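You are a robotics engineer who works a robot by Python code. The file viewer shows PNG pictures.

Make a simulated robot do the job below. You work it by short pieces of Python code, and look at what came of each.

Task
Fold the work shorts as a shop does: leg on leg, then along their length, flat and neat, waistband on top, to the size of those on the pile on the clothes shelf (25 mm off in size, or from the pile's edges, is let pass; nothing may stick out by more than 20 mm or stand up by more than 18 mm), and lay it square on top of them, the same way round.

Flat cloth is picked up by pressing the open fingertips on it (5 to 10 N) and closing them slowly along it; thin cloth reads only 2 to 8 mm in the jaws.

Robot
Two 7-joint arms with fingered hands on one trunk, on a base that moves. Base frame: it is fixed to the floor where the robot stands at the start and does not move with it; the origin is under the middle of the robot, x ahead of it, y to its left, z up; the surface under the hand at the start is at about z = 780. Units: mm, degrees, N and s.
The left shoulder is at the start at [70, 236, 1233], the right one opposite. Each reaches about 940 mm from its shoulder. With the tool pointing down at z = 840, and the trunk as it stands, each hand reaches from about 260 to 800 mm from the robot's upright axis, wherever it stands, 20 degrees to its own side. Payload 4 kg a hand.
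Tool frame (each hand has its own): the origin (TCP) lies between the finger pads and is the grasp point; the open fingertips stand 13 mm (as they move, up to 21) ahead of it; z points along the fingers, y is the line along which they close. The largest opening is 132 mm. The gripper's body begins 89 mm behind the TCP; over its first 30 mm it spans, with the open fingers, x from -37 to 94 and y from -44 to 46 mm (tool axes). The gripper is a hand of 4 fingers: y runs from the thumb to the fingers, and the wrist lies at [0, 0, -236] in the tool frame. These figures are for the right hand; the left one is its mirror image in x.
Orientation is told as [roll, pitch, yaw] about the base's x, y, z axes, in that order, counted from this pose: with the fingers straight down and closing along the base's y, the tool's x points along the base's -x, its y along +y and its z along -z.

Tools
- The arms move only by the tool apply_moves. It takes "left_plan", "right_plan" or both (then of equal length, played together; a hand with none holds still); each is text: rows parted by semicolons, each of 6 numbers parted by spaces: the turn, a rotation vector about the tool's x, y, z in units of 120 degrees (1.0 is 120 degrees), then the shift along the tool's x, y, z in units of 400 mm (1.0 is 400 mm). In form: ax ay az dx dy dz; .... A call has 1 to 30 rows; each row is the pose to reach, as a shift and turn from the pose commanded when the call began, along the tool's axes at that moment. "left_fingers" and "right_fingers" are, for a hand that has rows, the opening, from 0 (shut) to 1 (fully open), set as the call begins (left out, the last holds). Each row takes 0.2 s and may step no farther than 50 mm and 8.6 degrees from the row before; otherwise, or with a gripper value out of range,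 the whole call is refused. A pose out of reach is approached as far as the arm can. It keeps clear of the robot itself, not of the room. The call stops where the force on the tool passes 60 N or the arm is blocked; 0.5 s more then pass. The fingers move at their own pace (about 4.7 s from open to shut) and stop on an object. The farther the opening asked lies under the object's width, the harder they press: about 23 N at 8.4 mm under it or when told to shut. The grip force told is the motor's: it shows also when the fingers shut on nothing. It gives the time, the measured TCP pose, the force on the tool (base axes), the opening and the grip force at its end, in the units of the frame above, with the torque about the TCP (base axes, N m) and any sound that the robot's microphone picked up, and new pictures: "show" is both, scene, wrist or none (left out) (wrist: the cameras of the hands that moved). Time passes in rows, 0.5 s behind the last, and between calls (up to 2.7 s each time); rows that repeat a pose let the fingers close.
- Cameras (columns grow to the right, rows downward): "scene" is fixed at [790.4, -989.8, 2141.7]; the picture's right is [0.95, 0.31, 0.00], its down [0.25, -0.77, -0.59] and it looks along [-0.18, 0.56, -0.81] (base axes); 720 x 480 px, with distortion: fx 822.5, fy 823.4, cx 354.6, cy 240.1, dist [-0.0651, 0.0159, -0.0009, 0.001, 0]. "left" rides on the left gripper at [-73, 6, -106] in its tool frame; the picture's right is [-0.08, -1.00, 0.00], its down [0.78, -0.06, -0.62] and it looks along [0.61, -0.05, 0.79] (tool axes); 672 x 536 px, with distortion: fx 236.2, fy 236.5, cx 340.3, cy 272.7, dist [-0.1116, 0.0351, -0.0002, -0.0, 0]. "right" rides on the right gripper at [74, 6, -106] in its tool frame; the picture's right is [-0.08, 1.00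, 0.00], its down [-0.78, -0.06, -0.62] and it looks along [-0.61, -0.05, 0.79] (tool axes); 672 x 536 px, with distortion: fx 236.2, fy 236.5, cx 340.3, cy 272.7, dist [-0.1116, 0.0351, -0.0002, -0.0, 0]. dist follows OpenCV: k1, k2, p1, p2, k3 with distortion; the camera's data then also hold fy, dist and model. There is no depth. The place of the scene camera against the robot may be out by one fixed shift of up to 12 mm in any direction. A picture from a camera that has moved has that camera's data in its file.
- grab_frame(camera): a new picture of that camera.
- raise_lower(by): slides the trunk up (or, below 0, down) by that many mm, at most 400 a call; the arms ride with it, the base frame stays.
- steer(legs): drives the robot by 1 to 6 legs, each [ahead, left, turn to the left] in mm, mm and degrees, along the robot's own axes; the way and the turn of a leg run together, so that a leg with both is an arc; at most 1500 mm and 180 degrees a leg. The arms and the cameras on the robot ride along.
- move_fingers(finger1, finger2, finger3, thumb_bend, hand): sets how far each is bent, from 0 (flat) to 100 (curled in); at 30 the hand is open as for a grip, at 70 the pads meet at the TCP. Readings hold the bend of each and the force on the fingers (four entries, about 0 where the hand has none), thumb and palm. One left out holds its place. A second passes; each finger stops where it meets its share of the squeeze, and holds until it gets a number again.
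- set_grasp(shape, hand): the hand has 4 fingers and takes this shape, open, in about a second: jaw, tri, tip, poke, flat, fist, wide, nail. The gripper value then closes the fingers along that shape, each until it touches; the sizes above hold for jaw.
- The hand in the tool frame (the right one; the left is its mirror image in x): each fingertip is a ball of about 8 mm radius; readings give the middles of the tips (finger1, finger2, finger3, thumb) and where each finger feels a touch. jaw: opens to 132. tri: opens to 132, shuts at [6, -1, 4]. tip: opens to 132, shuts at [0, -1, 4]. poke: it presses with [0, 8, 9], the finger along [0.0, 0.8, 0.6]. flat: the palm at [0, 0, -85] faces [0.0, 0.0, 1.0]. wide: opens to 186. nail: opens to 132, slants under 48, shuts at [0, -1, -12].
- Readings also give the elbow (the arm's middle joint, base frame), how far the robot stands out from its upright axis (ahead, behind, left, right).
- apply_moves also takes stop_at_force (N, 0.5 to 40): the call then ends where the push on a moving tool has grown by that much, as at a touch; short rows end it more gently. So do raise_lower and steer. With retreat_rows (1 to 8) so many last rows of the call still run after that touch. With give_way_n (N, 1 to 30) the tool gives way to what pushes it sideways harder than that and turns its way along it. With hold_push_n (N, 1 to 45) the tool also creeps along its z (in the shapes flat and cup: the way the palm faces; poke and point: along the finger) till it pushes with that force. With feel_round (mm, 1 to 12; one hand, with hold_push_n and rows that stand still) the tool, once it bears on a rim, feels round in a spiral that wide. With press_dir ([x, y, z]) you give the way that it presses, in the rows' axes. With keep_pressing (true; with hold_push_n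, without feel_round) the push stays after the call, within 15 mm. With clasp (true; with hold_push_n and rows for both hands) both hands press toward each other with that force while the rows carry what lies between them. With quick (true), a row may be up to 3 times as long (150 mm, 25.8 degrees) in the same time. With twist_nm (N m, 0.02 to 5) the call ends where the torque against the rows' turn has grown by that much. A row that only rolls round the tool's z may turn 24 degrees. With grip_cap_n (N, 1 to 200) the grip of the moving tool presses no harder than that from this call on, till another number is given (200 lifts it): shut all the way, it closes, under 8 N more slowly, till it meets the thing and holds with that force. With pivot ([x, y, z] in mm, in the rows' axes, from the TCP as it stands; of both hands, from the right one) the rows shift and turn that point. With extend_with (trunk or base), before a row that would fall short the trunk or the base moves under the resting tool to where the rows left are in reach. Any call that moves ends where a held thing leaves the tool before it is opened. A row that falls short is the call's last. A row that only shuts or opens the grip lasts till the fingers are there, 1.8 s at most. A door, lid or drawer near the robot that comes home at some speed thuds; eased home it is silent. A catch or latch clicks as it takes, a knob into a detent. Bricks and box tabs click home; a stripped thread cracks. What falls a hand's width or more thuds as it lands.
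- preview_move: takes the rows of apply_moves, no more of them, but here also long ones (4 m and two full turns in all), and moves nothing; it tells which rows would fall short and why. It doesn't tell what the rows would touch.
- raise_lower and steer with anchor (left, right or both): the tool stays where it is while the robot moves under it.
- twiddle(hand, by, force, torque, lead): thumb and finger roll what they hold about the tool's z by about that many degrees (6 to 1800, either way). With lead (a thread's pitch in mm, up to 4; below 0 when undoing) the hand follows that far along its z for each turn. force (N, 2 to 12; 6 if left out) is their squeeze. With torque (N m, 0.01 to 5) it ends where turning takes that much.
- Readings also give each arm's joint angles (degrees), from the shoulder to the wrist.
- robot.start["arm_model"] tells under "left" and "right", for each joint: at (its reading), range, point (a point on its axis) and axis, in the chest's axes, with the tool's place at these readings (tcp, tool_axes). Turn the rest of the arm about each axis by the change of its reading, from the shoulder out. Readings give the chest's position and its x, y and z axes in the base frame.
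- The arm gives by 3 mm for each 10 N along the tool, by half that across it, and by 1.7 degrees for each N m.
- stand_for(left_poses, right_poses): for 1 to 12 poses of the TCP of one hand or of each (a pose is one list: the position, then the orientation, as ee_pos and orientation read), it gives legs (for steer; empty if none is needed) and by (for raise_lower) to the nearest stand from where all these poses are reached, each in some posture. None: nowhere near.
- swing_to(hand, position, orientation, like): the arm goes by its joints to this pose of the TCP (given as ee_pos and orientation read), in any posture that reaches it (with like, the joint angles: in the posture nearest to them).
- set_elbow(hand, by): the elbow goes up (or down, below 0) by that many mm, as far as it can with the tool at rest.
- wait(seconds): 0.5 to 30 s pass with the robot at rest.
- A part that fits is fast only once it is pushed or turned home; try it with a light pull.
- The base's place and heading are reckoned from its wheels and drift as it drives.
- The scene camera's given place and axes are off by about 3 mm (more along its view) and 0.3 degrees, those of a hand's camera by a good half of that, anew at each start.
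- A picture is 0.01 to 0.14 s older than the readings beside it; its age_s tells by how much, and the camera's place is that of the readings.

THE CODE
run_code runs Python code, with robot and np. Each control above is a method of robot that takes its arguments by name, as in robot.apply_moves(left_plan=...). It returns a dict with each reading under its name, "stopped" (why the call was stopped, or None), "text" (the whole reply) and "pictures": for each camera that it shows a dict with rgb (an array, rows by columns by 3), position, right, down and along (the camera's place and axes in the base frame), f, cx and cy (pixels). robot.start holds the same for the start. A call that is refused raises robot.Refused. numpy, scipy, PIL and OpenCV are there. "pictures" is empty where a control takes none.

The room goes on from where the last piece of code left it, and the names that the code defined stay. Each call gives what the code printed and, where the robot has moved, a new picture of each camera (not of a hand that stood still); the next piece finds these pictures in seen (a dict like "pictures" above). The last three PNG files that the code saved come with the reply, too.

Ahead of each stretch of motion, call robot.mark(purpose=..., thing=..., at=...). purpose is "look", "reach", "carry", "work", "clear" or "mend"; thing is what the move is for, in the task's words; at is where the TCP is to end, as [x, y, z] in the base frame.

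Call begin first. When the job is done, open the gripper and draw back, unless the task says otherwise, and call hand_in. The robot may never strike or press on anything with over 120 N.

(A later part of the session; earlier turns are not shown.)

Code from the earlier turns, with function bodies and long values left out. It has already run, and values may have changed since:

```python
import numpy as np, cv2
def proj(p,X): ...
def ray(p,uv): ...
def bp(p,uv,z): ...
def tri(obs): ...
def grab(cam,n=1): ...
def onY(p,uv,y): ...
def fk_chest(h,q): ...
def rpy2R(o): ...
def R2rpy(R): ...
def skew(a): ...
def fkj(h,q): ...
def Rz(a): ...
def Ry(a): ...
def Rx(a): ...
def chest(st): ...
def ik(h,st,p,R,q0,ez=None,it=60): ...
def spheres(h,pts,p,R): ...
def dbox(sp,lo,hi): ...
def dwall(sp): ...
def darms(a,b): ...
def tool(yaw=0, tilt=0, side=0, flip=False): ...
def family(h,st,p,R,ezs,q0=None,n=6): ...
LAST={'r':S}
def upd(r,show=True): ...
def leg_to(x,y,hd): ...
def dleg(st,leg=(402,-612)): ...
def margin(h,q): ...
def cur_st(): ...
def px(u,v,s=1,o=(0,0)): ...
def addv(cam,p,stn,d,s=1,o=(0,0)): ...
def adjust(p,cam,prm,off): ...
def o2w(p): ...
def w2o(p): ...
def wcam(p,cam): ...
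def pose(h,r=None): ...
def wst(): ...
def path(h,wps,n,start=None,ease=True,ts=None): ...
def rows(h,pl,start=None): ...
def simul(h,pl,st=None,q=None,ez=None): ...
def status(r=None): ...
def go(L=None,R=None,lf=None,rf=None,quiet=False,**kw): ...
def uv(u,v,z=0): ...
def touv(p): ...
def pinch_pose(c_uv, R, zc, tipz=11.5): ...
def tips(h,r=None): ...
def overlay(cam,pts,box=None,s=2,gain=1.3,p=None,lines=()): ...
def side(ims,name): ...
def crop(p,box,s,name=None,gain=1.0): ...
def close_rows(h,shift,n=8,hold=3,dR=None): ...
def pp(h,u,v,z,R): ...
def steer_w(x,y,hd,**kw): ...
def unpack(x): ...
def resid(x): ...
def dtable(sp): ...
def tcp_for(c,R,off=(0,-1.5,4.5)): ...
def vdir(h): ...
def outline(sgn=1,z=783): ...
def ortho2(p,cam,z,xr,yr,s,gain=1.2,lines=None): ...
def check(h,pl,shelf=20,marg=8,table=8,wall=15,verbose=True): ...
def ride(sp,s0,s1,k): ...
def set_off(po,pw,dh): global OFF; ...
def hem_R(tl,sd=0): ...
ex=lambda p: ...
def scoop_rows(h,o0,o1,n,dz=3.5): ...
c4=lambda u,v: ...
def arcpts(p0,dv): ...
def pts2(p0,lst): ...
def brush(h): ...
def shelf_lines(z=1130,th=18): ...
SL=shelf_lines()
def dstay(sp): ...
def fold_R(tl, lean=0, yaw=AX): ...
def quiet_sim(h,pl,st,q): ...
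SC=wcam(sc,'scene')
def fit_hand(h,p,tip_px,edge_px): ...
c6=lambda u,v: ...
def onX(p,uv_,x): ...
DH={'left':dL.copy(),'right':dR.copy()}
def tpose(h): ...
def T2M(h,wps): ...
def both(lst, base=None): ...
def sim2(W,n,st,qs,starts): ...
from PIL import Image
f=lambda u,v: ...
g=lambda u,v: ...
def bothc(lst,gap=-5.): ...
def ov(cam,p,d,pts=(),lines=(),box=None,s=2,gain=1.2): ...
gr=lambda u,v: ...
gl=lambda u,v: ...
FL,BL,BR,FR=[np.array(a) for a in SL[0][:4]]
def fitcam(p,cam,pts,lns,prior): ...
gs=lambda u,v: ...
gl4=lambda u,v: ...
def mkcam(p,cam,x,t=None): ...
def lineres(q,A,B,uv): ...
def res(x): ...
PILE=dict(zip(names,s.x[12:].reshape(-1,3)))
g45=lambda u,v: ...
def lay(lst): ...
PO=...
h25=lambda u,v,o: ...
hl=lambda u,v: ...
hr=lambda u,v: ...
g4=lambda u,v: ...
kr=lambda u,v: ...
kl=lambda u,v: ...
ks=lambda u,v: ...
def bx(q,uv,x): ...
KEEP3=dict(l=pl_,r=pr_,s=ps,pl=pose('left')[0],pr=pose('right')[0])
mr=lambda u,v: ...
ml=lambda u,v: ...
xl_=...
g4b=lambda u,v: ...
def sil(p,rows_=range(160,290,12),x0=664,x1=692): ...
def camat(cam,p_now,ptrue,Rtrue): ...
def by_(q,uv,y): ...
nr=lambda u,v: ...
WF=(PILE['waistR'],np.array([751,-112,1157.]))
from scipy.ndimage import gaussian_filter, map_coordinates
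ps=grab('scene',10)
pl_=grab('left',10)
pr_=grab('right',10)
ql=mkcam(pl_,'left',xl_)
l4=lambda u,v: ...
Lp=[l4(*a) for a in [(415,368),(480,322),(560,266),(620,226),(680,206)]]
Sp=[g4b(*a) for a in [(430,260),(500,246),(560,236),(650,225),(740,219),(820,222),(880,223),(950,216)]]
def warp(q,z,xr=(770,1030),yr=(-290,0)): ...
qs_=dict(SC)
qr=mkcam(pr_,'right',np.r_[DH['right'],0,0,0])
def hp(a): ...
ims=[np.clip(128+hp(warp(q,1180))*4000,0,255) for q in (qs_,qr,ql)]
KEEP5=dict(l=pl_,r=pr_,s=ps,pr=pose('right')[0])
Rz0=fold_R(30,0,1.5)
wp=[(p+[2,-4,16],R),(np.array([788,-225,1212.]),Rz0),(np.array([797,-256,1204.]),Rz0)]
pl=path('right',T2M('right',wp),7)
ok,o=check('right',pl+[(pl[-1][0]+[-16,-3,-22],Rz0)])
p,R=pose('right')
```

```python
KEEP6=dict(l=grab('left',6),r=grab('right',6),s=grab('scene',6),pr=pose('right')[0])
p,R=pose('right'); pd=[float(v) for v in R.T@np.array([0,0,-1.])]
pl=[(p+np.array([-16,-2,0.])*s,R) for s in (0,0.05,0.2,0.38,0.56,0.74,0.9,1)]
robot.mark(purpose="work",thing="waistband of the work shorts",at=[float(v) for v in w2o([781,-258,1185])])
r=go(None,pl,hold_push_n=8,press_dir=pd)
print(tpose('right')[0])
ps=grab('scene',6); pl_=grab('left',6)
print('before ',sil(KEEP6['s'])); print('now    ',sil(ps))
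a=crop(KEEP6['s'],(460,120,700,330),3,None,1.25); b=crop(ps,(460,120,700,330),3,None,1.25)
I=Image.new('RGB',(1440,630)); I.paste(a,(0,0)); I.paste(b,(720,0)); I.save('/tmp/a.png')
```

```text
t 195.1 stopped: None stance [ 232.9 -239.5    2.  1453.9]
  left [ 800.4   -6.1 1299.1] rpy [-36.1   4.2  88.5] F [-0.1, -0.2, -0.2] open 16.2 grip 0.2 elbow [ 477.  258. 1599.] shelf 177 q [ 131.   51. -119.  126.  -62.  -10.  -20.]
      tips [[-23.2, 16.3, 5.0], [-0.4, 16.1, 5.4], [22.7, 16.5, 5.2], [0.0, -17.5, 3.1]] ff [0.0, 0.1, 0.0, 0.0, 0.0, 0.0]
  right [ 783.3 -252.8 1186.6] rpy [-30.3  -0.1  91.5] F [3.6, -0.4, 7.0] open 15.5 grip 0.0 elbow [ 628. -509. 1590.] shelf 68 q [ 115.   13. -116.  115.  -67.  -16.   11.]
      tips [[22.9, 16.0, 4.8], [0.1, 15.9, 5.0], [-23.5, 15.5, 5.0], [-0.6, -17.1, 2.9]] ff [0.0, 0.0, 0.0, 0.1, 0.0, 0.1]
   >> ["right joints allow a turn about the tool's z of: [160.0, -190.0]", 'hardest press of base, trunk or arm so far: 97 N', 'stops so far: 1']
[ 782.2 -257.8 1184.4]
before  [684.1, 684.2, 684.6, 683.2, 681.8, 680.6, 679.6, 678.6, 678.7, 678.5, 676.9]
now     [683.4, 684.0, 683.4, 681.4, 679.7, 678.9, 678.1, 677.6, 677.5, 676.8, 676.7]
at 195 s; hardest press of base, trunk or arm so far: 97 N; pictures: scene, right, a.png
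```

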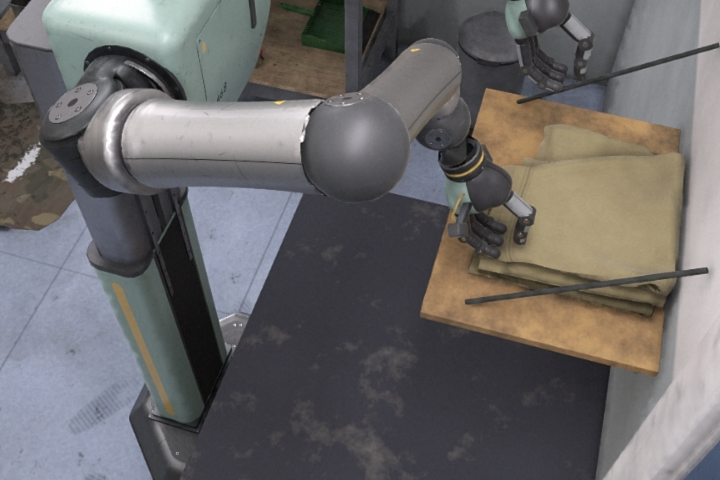

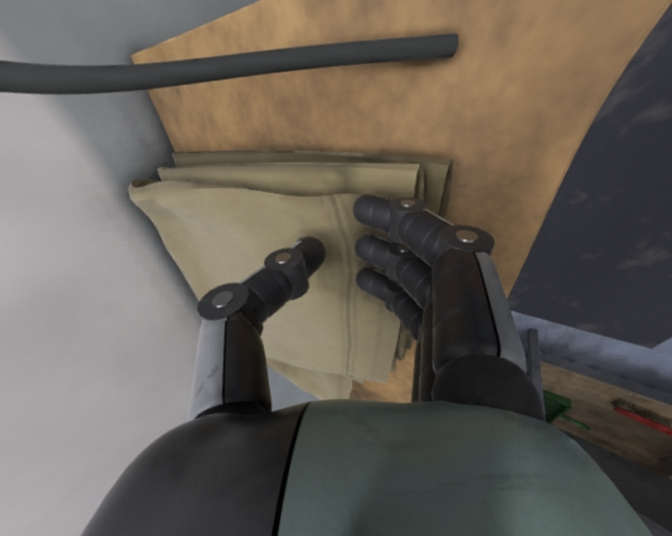

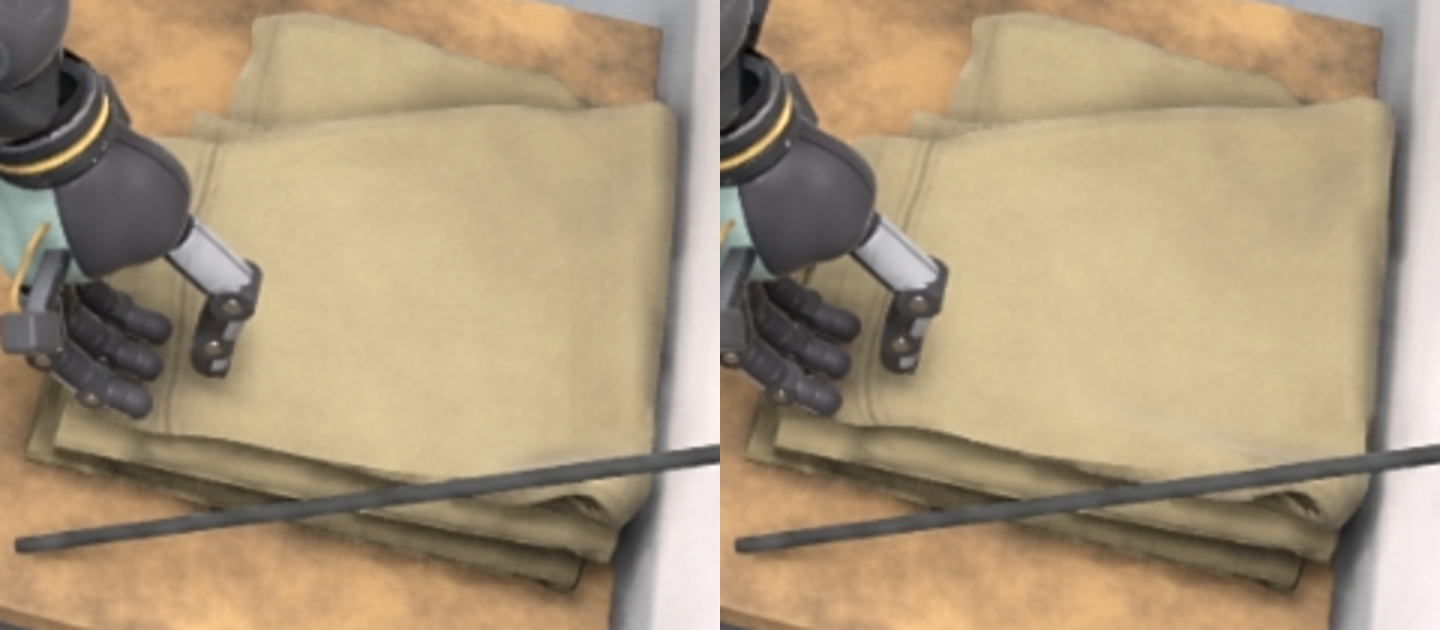

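```python
pr_=grab('right',6)
a=ov('right',KEEP6['r'],DH['right'],lines=[PO],box=(110,130,490,330),s=3,gain=1.5); b=ov('right',pr_,DH['right'],lines=[PO],box=(110,130,490,330),s=3,gain=1.5)
I=Image.new('RGB',(1140,1200)); I.paste(a,(0,0)); I.paste(b,(0,600)); I.save('/tmp/b.png')
a=crop(KEEP6['l'],(220,110,440,290),4,None,1.4); b=crop(pl_,(220,110,440,290),4,None,1.4)
I=Image.new('RGB',(880,1440)); I.paste(a,(0,0)); I.paste(b,(0,720)); I.save('/tmp/c.png')
def crest(p,cam,x6,t,xs=1008,ys=range(-280,-20,20),z0=1170,z1=1215):
    q=mkcam(p,cam,x6,t); im=p['rgb'].astype(float); yb=((im[...,0]+im[...,1])/2-im[...,2])/(im.mean(2)+10); out=[]
    for y in ys:
        zz=np.arange(z0,z1,0.5); uv=proj(q,np.c_[np.full(len(zz),xs),np.full(len(zz),y),zz]); v=map_coordinates(yb,[uv[:,1],uv[:,0]],order=1)
        a,b=v[:6].mean(),v[-6:].mean(); out.append(round(z0+0.5*float(np.clip((v-b)/(a-b),0,1).sum())) if a-b>0.1 else None)
    return out
print(list(range(-280,-20,20)))
for nm,K in (('K3',KEEP3),('K5',KEEP5),('K6',KEEP6),('now',dict(r=pr_,pr=pose('right')[0]))): print(nm,crest(K['r'],'right',np.r_[DH['right'],0,0,0],K['pr']))
for nm,p_ in (('K3',KEEP3['l']),('K6',KEEP6['l']),('now',pl_)): print('L',nm,crest(p_,'left',xl_,pose('left')[0]))
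```

```text
[-280, -260, -240, -220, -200, -180, -160, -140, -120, -100, -80, -60, -40]
K3 [1177, 1196, 1194, 1193, 1194, 1193, 1193, 1193, 1193, 1193, 1192, 1182, None]
K5 [1175, 1195, 1191, 1190, 1191, 1190, 1189, 1189, 1189, 1189, 1189, 1188, None]
K6 [None, 1194, 1191, 1192, 1192, 1191, 1190, 1190, None, None, None, None, 1180]
now [None, 1193, 1190, 1190, 1190, 1189, 1188, 1188, None, None, None, None, None]
L K3 [1182, 1181, None, None, None, None, 1198, 1198, 1199, 1198, 1198, 1197, 1195]
L K6 [1181, 1181, None, None, None, None, 1197, 1196, 1196, 1196, 1197, 1197, 1194]
L now [1183, 1180, None, None, None, None, 1194, 1193, 1194, 1195, 1197, 1197, 1195]
at 195 s; hardest press of base, trunk or arm so far: 97 N; pictures: b.png, c.png
```

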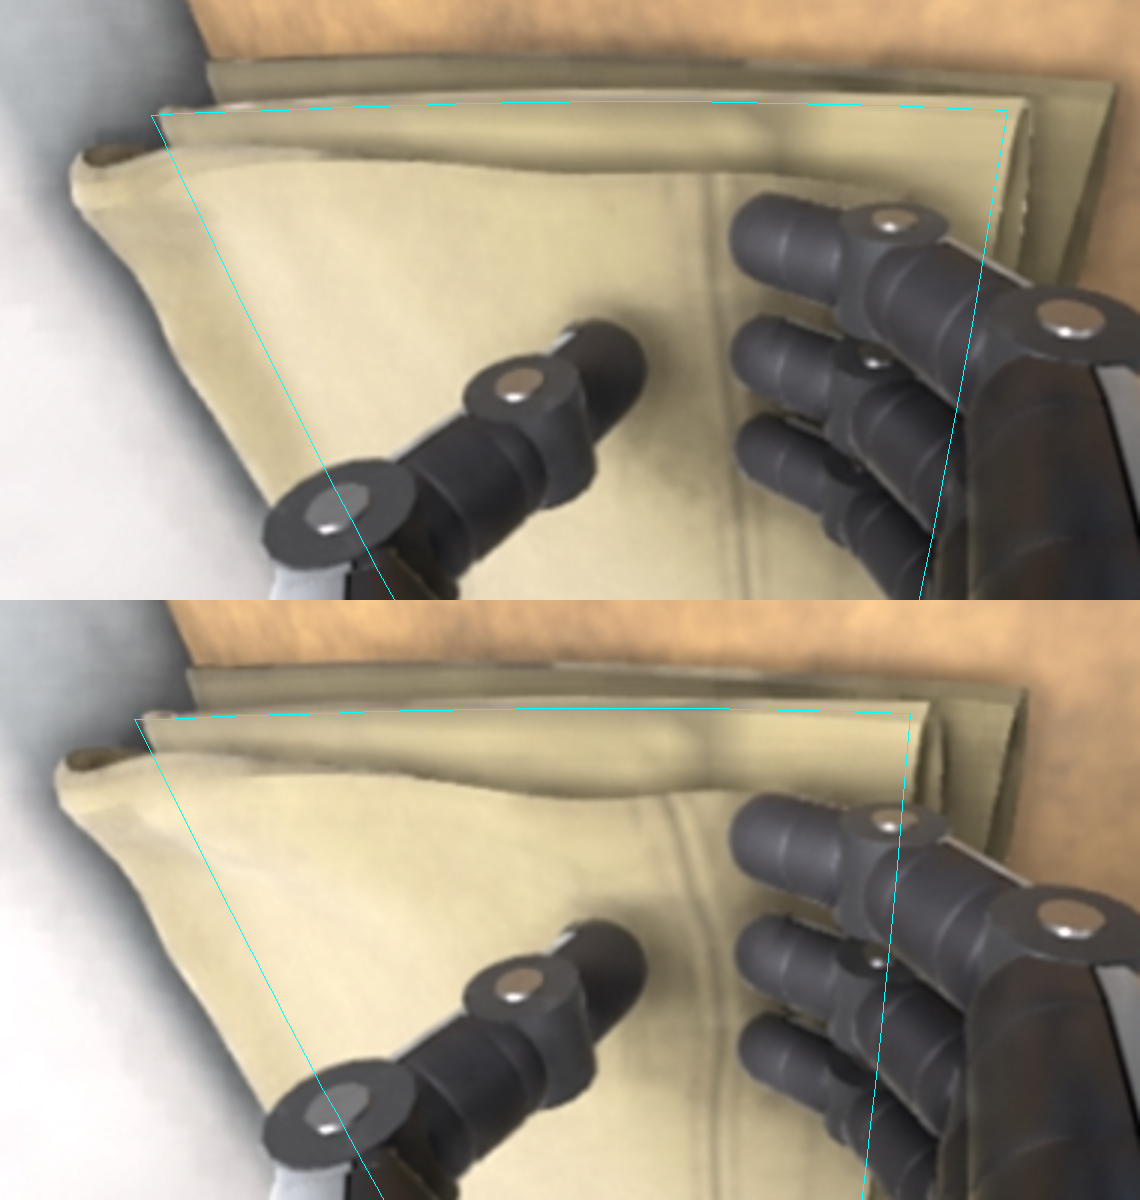

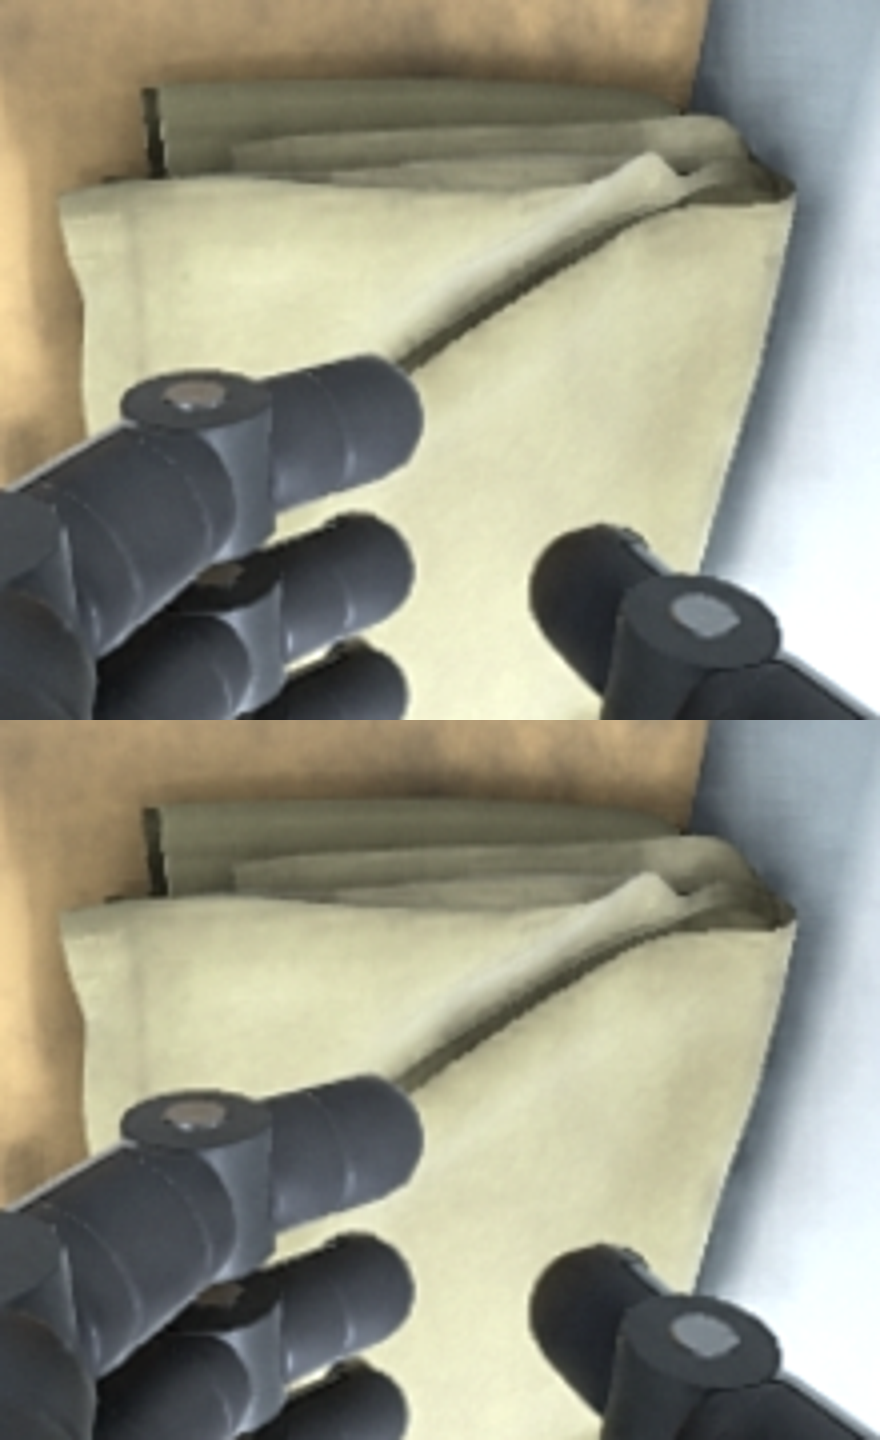

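```python
FT=np.array([0,41.,5.])
def pat_pose(y,zbot,tl=61,lean=-2,yaw=-3,clear=8):
    R=fold_R(tl,lean,yaw); c=np.array([1021.3-0.019*y-9-clear,y,zbot+9]); return c-R@FT,R
Ro=fold_R(34,0,1.5); pr0,R=tpose('right')
WP={'right':[(pr0+[0,0,14],R),(np.array([745,-300,1228.]),Ro),(np.array([700,-385,1240.]),fold_R(36,0,8))],
    'left':[(np.array([860,-70,1300.]),fold_R(46,-4,0)),(np.array([960,-170,1285.]),fold_R(56,-3,-2)),pat_pose(-252,1210)]}
qn={h:np.array(LAST['r'][h+'_joint angles']) for h in ('left','right')}
qs,e=sim2(WP,16,wst(),qn,{h:tpose(h) for h in qn})
qs2,e2=sim2({'left':[pat_pose(-252,1165)],'right':[WP['right'][-1]]},4,wst(),qs,e)
PL={h:path(h,WP[h],16,start=tpose(h)) for h in WP}; q=dict(qn); ds=[]
for i in range(16):
    S={}
    for h in q:
        q[h],err,pts=ik(h,wst(),PL[h][i][0]-DH[h],PL[h][i][1],q[h]); S[h]=spheres(h,pts+DH[h],*PL[h][i])
    ds.append(int((np.linalg.norm(S['left'][:,None,:3]-S['right'][None,:,:3],axis=2)-S['left'][:,3:]-S['right'][:,3]).min()))
print('between arms',ds)
```

```text
left margin 19 err 0 stay/pile/wall [39.8 88.4 15.8] [ 106.    8. -120.   82.  -40.  -36.  -26.] elbow [ 632.   30. 1539.]
   right margin 2 err 17 stay/pile/wall [ 80.1  46.2 236.4] [ 112.   42. -101.  142.  -82.  -21.    4.] elbow [ 579. -672. 1555.]
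   left margin 24 err 0 stay/pile/wall [18.5 43.4 15.8] [ 102.    6. -123.   80.  -35.  -39.  -27.] elbow [ 638.   23. 1514.]
   right margin 2 err 17 stay/pile/wall [137.8  92.  326.5] [ 112.   42. -101.  142.  -82.  -21.    4.] elbow [ 579. -672. 1555.]
between arms [117, 105, 96, 91, 93, 102, 115, 118, 118, 119, 122, 128, 134, 140, 145, 146]
at 195 s; hardest press of base, trunk or arm so far: 97 N; pictures: none, as the robot has not moved
```

```python
WP['right']=[(pr0+[0,0,14],R),(np.array([778,-295,1232.]),Ro),(np.array([772,-355,1262.]),fold_R(34,0,4))]
qs,e=sim2(WP,16,wst(),qn,{h:tpose(h) for h in qn})
PL={h:path(h,WP[h],16,start=tpose(h)) for h in WP}; q=dict(qn); ds=[]
for i in range(16):
    S={}
    for h in q:
        q[h],err,pts=ik(h,wst(),PL[h][i][0]-DH[h],PL[h][i][1],q[h]); S[h]=spheres(h,pts+DH[h],*PL[h][i])
    ds.append(int(darms(S['left'],S['right'])))
print('between arms',ds)
W={h:T2M(h,PL[h]) for h in PL}
t=robot.preview_move(left_plan=rows('left',W['left']),right_plan=rows('right',W['right']))['text']; print(t.split('\n')[0])
if t.startswith('every row') and min(ds)>50 and margin('right',qs['right'])>4:
    robot.mark(purpose="reach",thing="fold of the work shorts on the pile",at=[float(v) for v in w2o(WP['left'][-1][0])])
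    LAST['r']=r=robot.move_fingers(finger1=50,finger2=50,finger3=50,thumb_bend=84,hand='left'); status()
```

```text
left margin 19 err 0 stay/pile/wall [39.8 88.4 15.8] [ 106.    8. -120.   82.  -40.  -36.  -26.] elbow [ 632.   30. 1539.]
   right margin 15 err 0 stay/pile/wall [ 78.8  44.  236.4] [ 126.   32. -116.  129.  -68.  -14.    2.] elbow [ 574. -624. 1626.]
between arms [118, 107, 95, 86, 81, 80, 83, 88, 82, 74, 67, 62, 60, 60, 61, 62]
every row is in reach
t 196.4 stopped: None stance [ 232.9 -239.5    2.  1453.9]
  left [ 800.5   -6.1 1299.1] rpy [-36.1   4.2  88.5] F [-0.1, -0.2, -0.3] open 25.8 grip 0.1 elbow [ 477.  258. 1599.] shelf 177 q [ 131.   51. -119.  126.  -62.  -10.  -20.]
      tips [[-23.4, 41.3, 5.7], [0.1, 40.4, 5.4], [22.5, 41.1, 4.7], [1.3, 13.6, -14.1]] ff [0.0, 0.0, 0.0, 0.1, 0.0, 0.1]
  right [ 783.3 -252.8 1186.9] rpy [-30.3  -0.1  91.5] F [3.2, -0.6, 7.5] open 15.5 grip 0.1 elbow [ 628. -509. 1590.] shelf 69 q [ 115.   13. -116.  115.  -67.  -16.   10.]
      tips [[22.9, 16.0, 4.8], [0.1, 15.9, 5.0], [-23.5, 15.5, 5.0], [-0.6, -17.1, 2.9]] ff [0.0, 0.0, 0.1, 0.0, 0.1, 0.0]
at 196 s; hardest press of base, trunk or arm so far: 97 N; pictures: scene, left
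```

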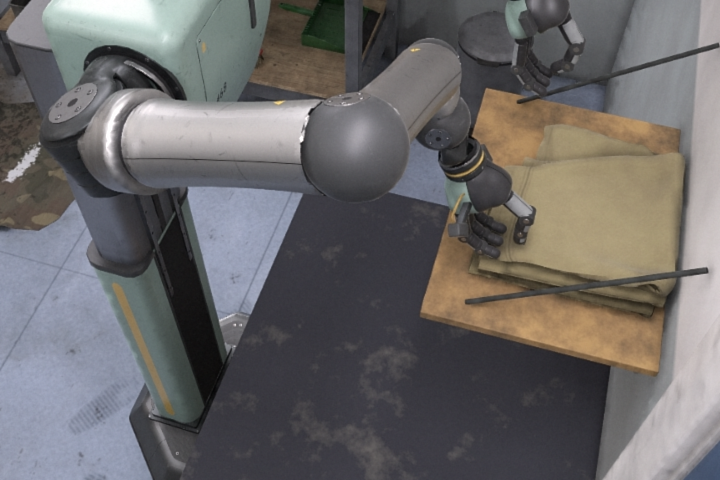

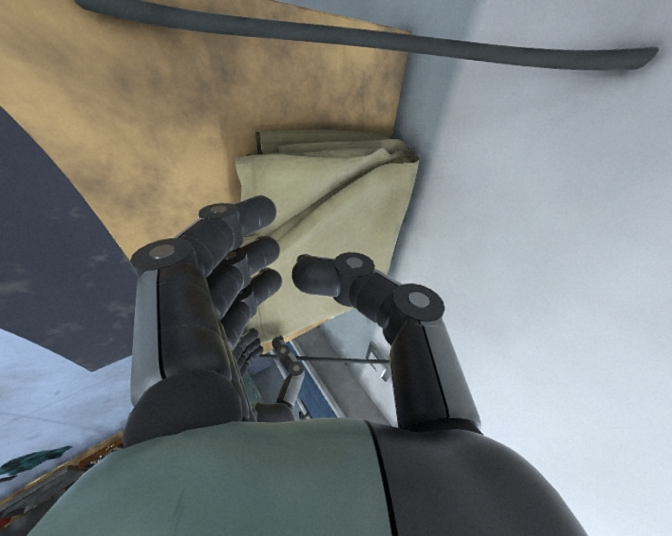

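```python
q=wcam(seen['left'],'left'); p,R=pose('left'); kn=[]
for uv in ((352,263),(419,300)):
    d=R.T@ray(q,uv)[0]; o=R.T@(q['position']-p); kn.append(o+d*((-11.7-o[0])/d[0]))
print(np.round(kn,1))
pp,Rp=pat_pose(-252,1170); fr=[round(float(1021.3+0.019*252-(pp+Rp@np.array([0,k[1],k[2]]))[0]-11),1) for k in kn]; print('knuckle-wall',fr)
if min(fr)>5:
    r=go(W['left'],W['right'])
    crop(grab('scene',3),(440,100,720,340),4,None,1.25).save('/tmp/a.png')
```

```text
[[-11.7  -4.1 -23.1]
 [-11.7 -28.8 -44.4]]
knuckle-wall [8.7, 15.2]
t 200.9 stopped: None stance [ 232.9 -239.5    2.  1453.7]
  left [1016.5 -233.8 1257.6] rpy [-61.2   1.   85.4] F [0.1, -0.1, -0.1] open 27.7 grip 0.0 elbow [ 630.   33. 1538.] shelf 117 q [ 106.    8. -119.   82.  -41.  -37.  -26.]
      tips [[-23.4, 41.3, 5.7], [-0.3, 41.4, 5.4], [22.5, 41.1, 4.7], [0.4, 15.0, -19.2]] ff [0.1, 0.0, 0.0, 0.1, 0.0, 0.0]
  right [ 772.2 -349.8 1260.3] rpy [-33.7   0.1  94. ] F [0.5, -0.6, -0.2] open 15.1 grip 0.1 elbow [ 572. -623. 1624.] shelf 140 q [ 126.   32. -115.  130.  -69.  -14.    2.]
      tips [[22.9, 16.0, 4.8], [0.1, 16.7, 5.9], [-23.5, 15.5, 5.0], [-0.6, -17.1, 2.9]] ff [0.0, 0.0, 0.0, 0.1, 0.0, 0.1]
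   >> ["left joints allow a turn about the tool's z of: [170.0, -340.0]", "right joints allow a turn about the tool's z of: [170.0, -180.0]", 'hardest press of base, trunk or arm so far: 97 N', 'stops so far: 1']
at 201 s; hardest press of base, trunk or arm so far: 97 N; pictures: scene, right, left, a.png
```

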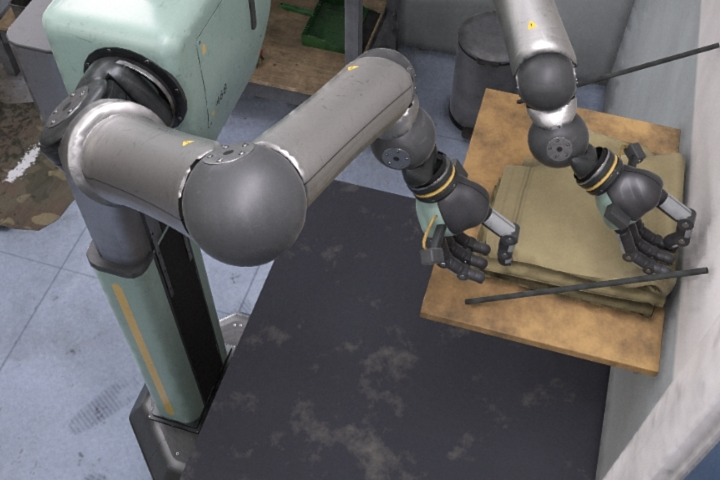

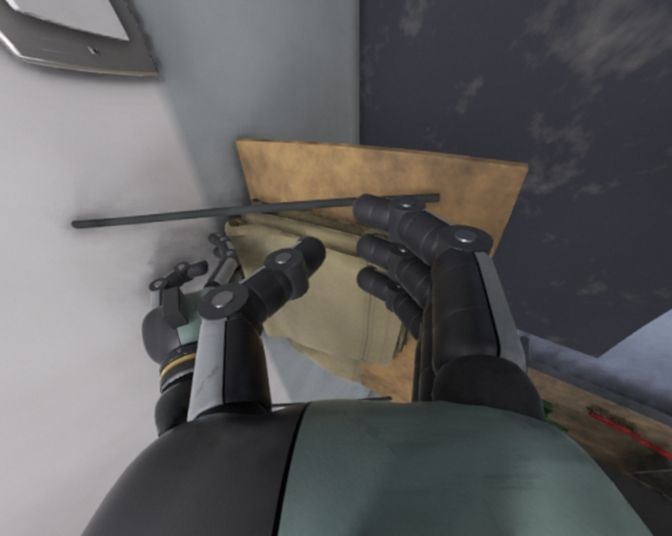

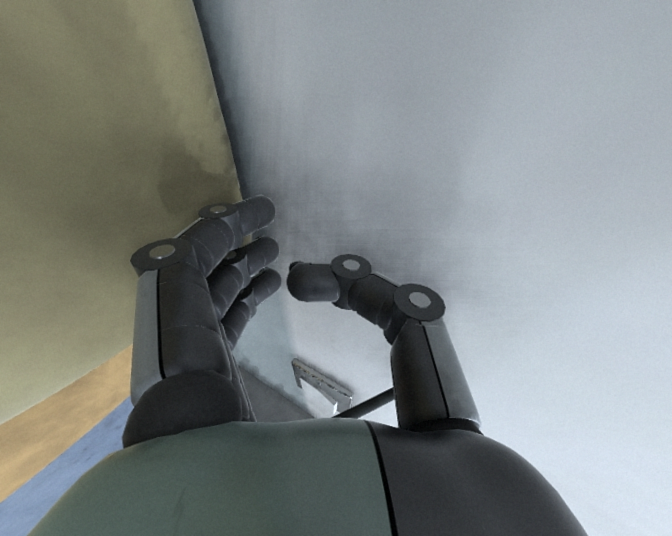

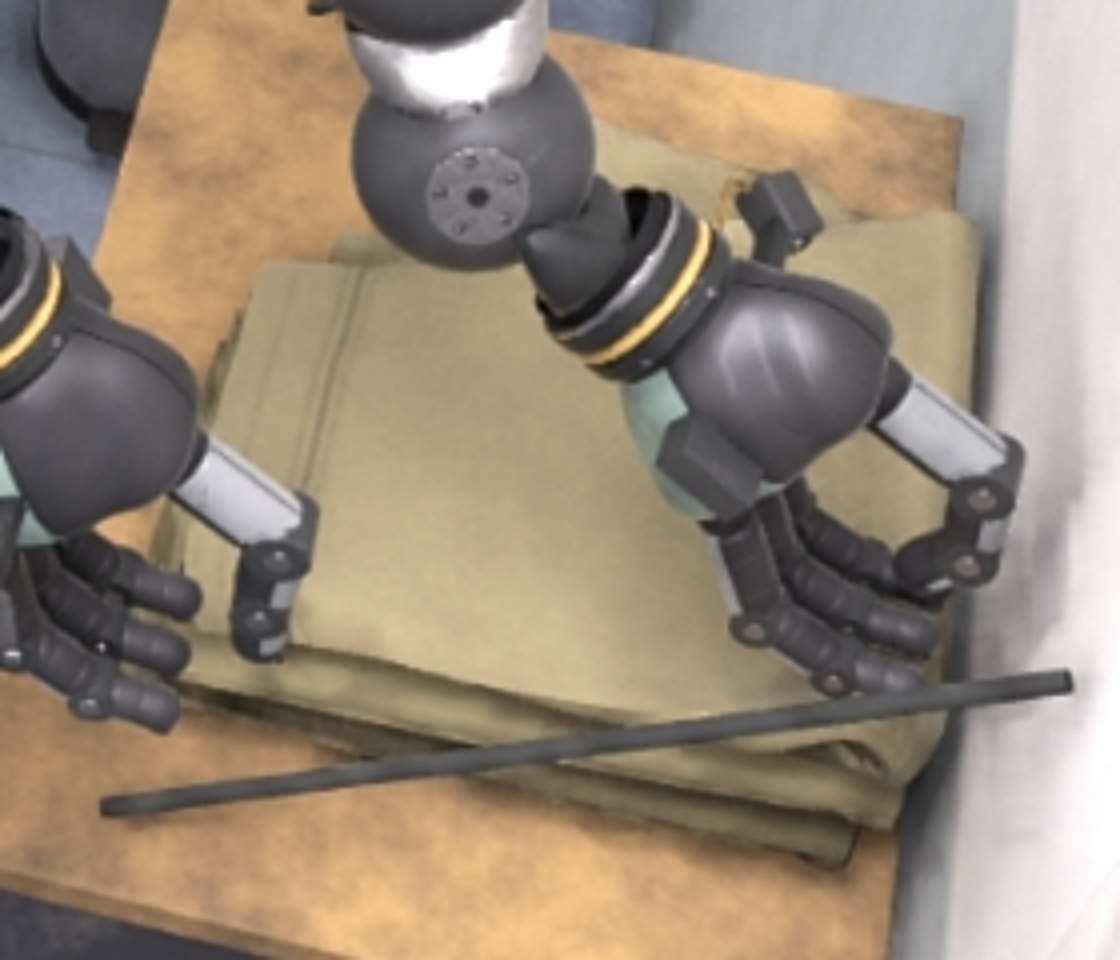

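```python
KEEP7=dict(l=grab('left',6),r=grab('right',8),s=grab('scene',6),pr=pose('right')[0],pl=pose('left')[0])
T=tips('left')+DH['left']; print(T.round())
ov('right',KEEP7['r'],DH['right'],pts=T,lines=SL+[PO],box=(170,130,310,320),s=6,gain=1.5).save('/tmp/b.png')
overlay('scene',list(T),(610,210,710,320),9,1.4,p=KEEP7['s']).save('/tmp/a.png')
print(sil(KEEP7['s']))
```

```text
[[1013. -228. 1219.]
 [1011. -251. 1219.]
 [1008. -274. 1220.]
 [1002. -251. 1254.]]
[683.5, 684.0, 683.8, 669.6, 686.0, 673.9, 673.9, 673.6, 670.4, 667.6, 678.4]
at 201 s; hardest press of base, trunk or arm so far: 97 N; pictures: b.png, a.png
```

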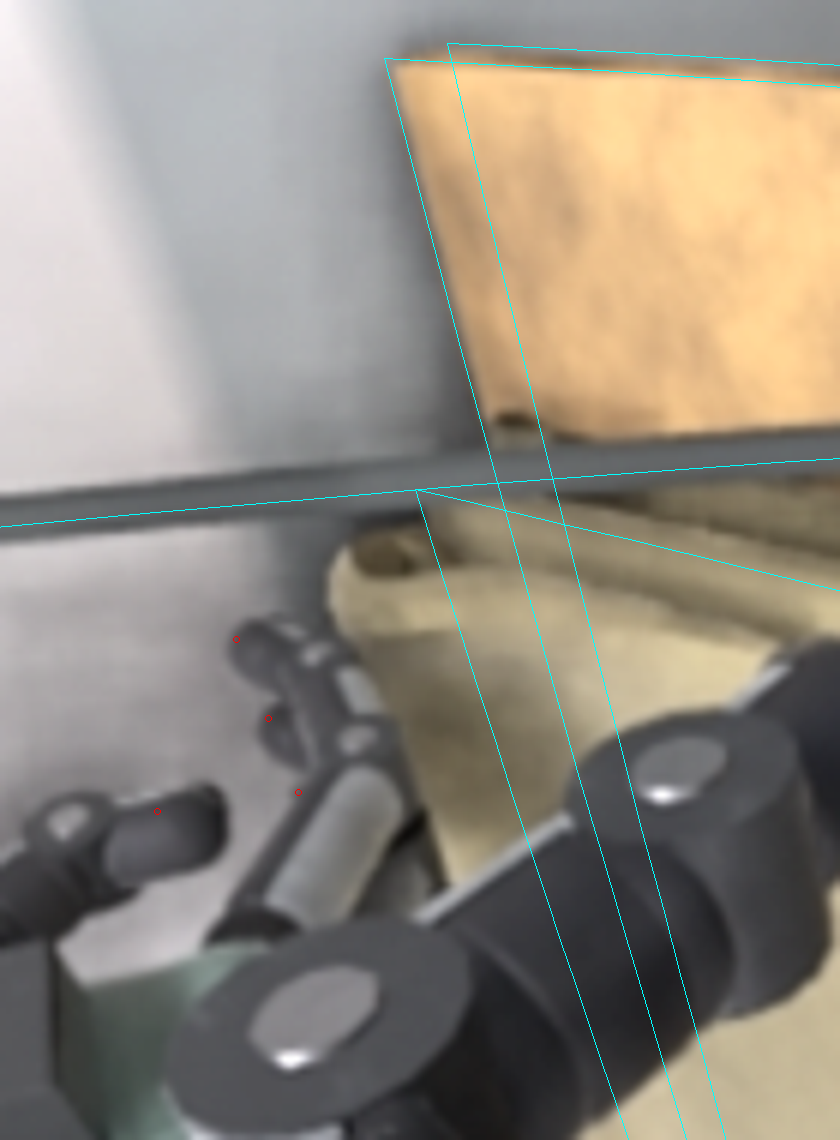

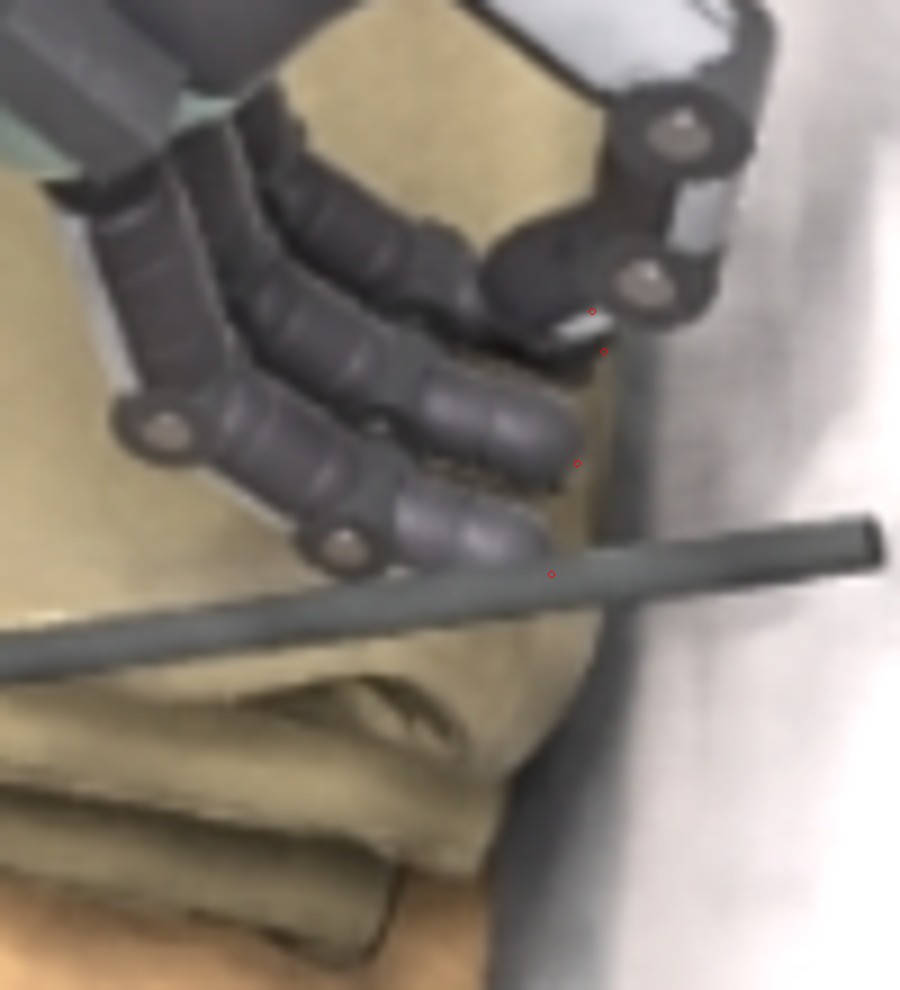

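```python
p,R=pose('left')
pl=[(p+np.array(d,float),R) for d in ((2,-2,-4),(4,-4,-10),(4,-4,-17),(4,-4,-24),(4,-4,-30),(4,-4,-35),(4,-4,-40),(4,-4,-44),(4,-4,-48))]
robot.mark(purpose="work",thing="fold of the work shorts on the pile",at=[float(v) for v in w2o(tpose('left')[0]+[4,-4,-42])])
r=go(pl,None,stop_at_force=10)
print((tips('left')+DH['left']).round())
ps=grab('scene',4); pr_=grab('right',6)
a=crop(KEEP7['r'],(170,130,310,320),5,None,1.5); b=crop(pr_,(170,130,310,320),5,None,1.5)
I=Image.new('RGB',(1400,950)); I.paste(a,(0,0)); I.paste(b,(700,0)); I.save('/tmp/b.png')
crop(ps,(590,140,710,320),6,None,1.4).save('/tmp/a.png')
```

```text
t 203.7 stopped: stopped in row 9 (left hand): the force on the tool changed by as much as was asked; the commanded pose now lies on the row's line, as far along as the tool got stance [ 232.9 -239.5    2.  1454.5]
  left [1019.4 -238.3 1218.3] rpy [-61.    0.9  85.5] F [-1.3, -0.1, 4.3] open 26.7 grip 0.0 elbow [ 636.   21. 1516.] shelf 77 q [ 103.    6. -122.   80.  -37.  -38.  -27.]
      tips [[-22.7, 37.3, 5.3], [0.3, 37.7, 4.4], [22.7, 38.7, 5.3], [-0.6, 14.9, -20.8]] ff [0.0, 0.1, 0.0, 0.0, 0.1, 0.0]
  right [ 772.1 -349.8 1260.4] rpy [-33.7   0.1  94. ] F [0.2, -0.5, -0.1] open 15.1 grip 0.0 elbow [ 573. -623. 1624.] shelf 140 q [ 126.   32. -115.  129.  -69.  -14.    2.]
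      tips [[22.9, 16.0, 4.8], [0.1, 16.7, 5.9], [-23.5, 15.5, 5.0], [-0.6, -17.1, 2.9]] ff [0.0, 0.0, 0.0, 0.1, 0.0, 0.1]
   >> ["left joints allow a turn about the tool's z of: [170.0, -310.0]", 'hardest press of base, trunk or arm so far: 97 N', 'stops so far: 1', "stopped in row 9 (left hand): the force on the tool changed by as much as was asked; the commanded pose now lies on the row's line, as far along as the tool got"]
[[1017. -234. 1183.]
 [1014. -257. 1184.]
 [1013. -279. 1183.]
 [1003. -254. 1216.]]
at 204 s; hardest press of base, trunk or arm so far: 97 N; pictures: scene, left, b.png, a.png
```

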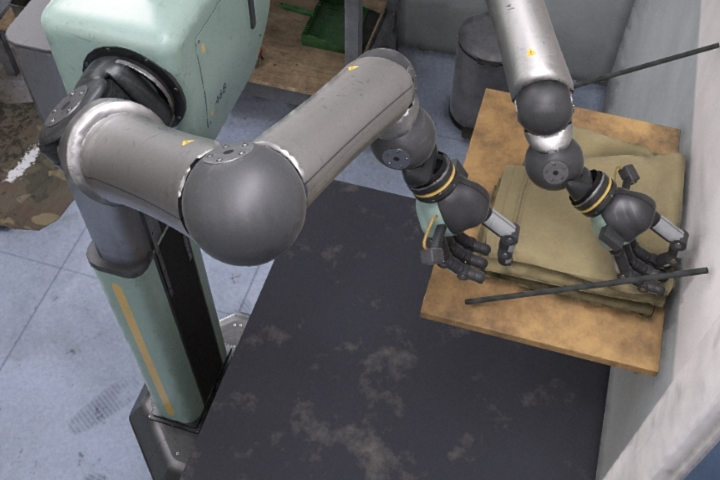

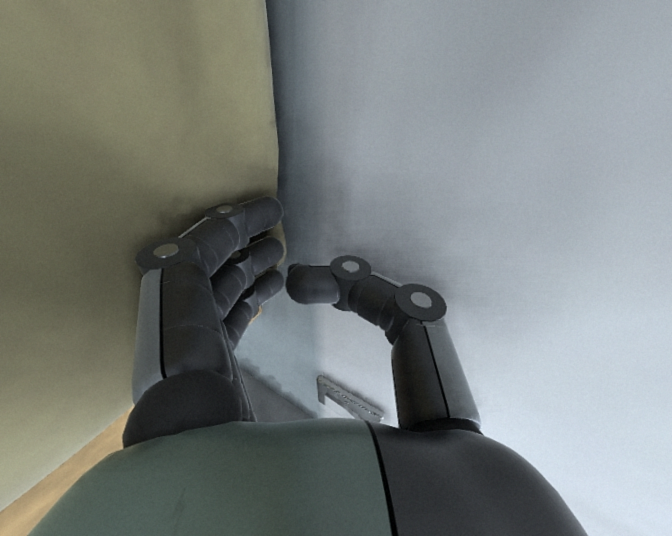

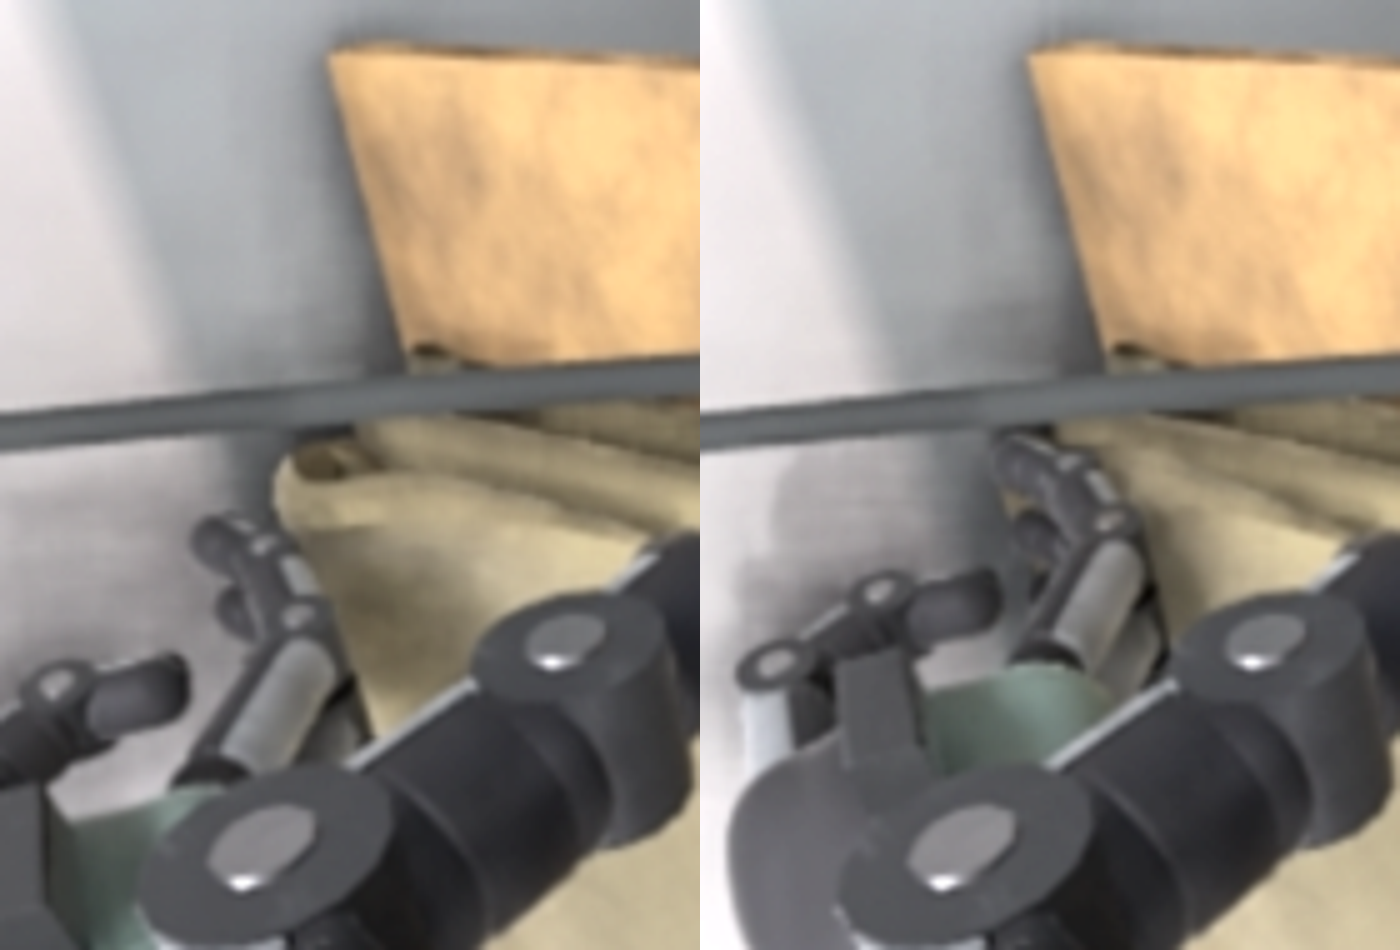

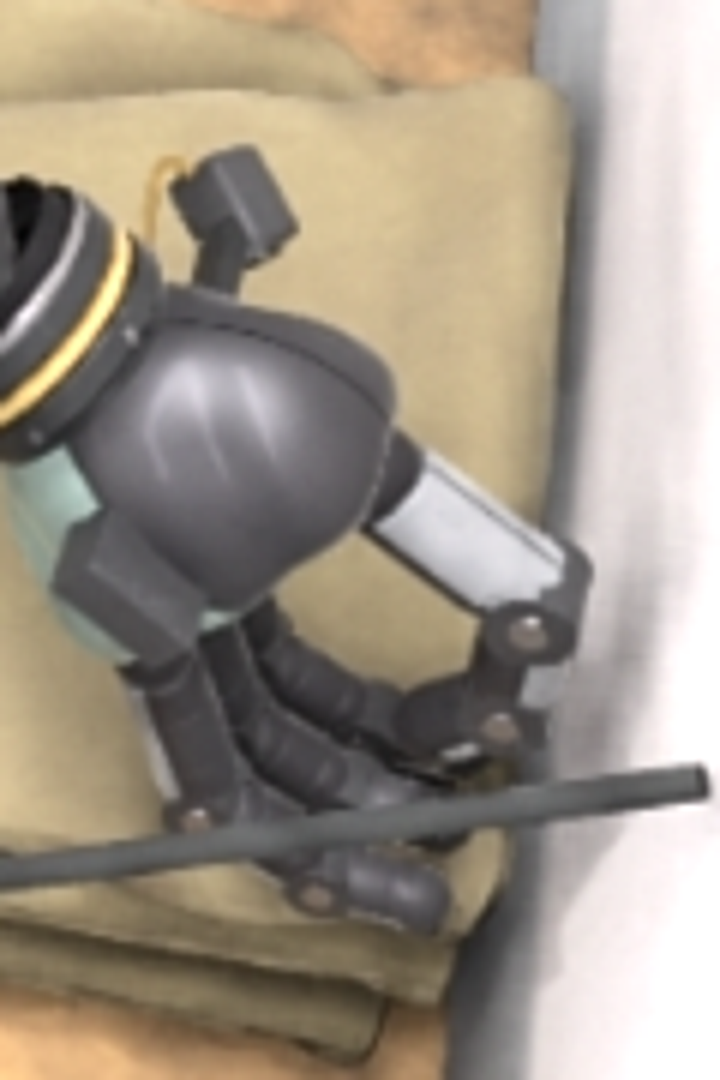

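```python
p,R=pose('left')
pl=path('left',[(p+[-2,2,22],R),(p+[-4,30,36],R),(p+[-3,72,36],R)],8)
r=go(pl,None)
ps=grab('scene',6); pr_=grab('right',8)
a=crop(KEEP7['r'],(190,180,290,300),7,None,1.5); b=crop(pr_,(190,180,290,300),7,None,1.5)
I=Image.new('RGB',(1400,840)); I.paste(a,(0,0)); I.paste(b,(700,0)); I.save('/tmp/b.png')
a=crop(KEEP7['s'],(620,240,700,320),8,None,1.4); b=crop(ps,(620,240,700,320),8,None,1.4)
I=Image.new('RGB',(1280,640)); I.paste(a,(0,0)); I.paste(b,(640,0)); I.save('/tmp/a.png')
for nm,p_ in (('before',KEEP7['r']),('after',pr_)): print(nm,crest(p_,'right',np.r_[DH['right'],0,0,0],KEEP7['pr'],ys=range(-280,-200,8),z1=1205))
```

```text
t 206.5 stopped: None stance [ 232.9 -239.5    2.  1455.2]
  left [1016.7 -166.4 1251.4] rpy [-61.1   1.   85.5] F [-0.2, -0.2, -0.5] open 28.1 grip 0.1 elbow [ 619.   87. 1547.] shelf 110 q [ 109.   17. -124.   89.  -34.  -37.  -30.]
      tips [[-23.5, 40.7, 4.7], [-0.1, 40.0, 4.7], [23.3, 41.2, 4.7], [-0.6, 14.9, -20.8]] ff [0.0, 0.0, 0.0, 0.0, 0.0, 0.0]
  right [ 772.5 -349.5 1260.4] rpy [-33.7   0.1  94. ] F [0.3, -0.2, -0.1] open 15.1 grip 0.0 elbow [ 573. -623. 1625.] shelf 140 q [ 126.   32. -115.  130.  -69.  -14.    2.]
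      tips [[22.9, 16.0, 4.8], [0.1, 16.7, 5.9], [-23.5, 15.5, 5.0], [-0.6, -17.1, 2.9]] ff [0.1, 0.0, 0.1, 0.1, 0.0, 0.0]
   >> ["left joints allow a turn about the tool's z of: [160.0, -360.0]", 'hardest press of base, trunk or arm so far: 97 N', 'stops so far: 1']
before [1193, 1194, 1196, 1192, 1191, 1193, 1190, 1193, 1191, 1190]
after [1188, 1188, 1191, 1190, 1191, 1193, 1192, 1193, 1193, 1193]
at 207 s; hardest press of base, trunk or arm so far: 97 N; pictures: scene, left, b.png, a.png
```

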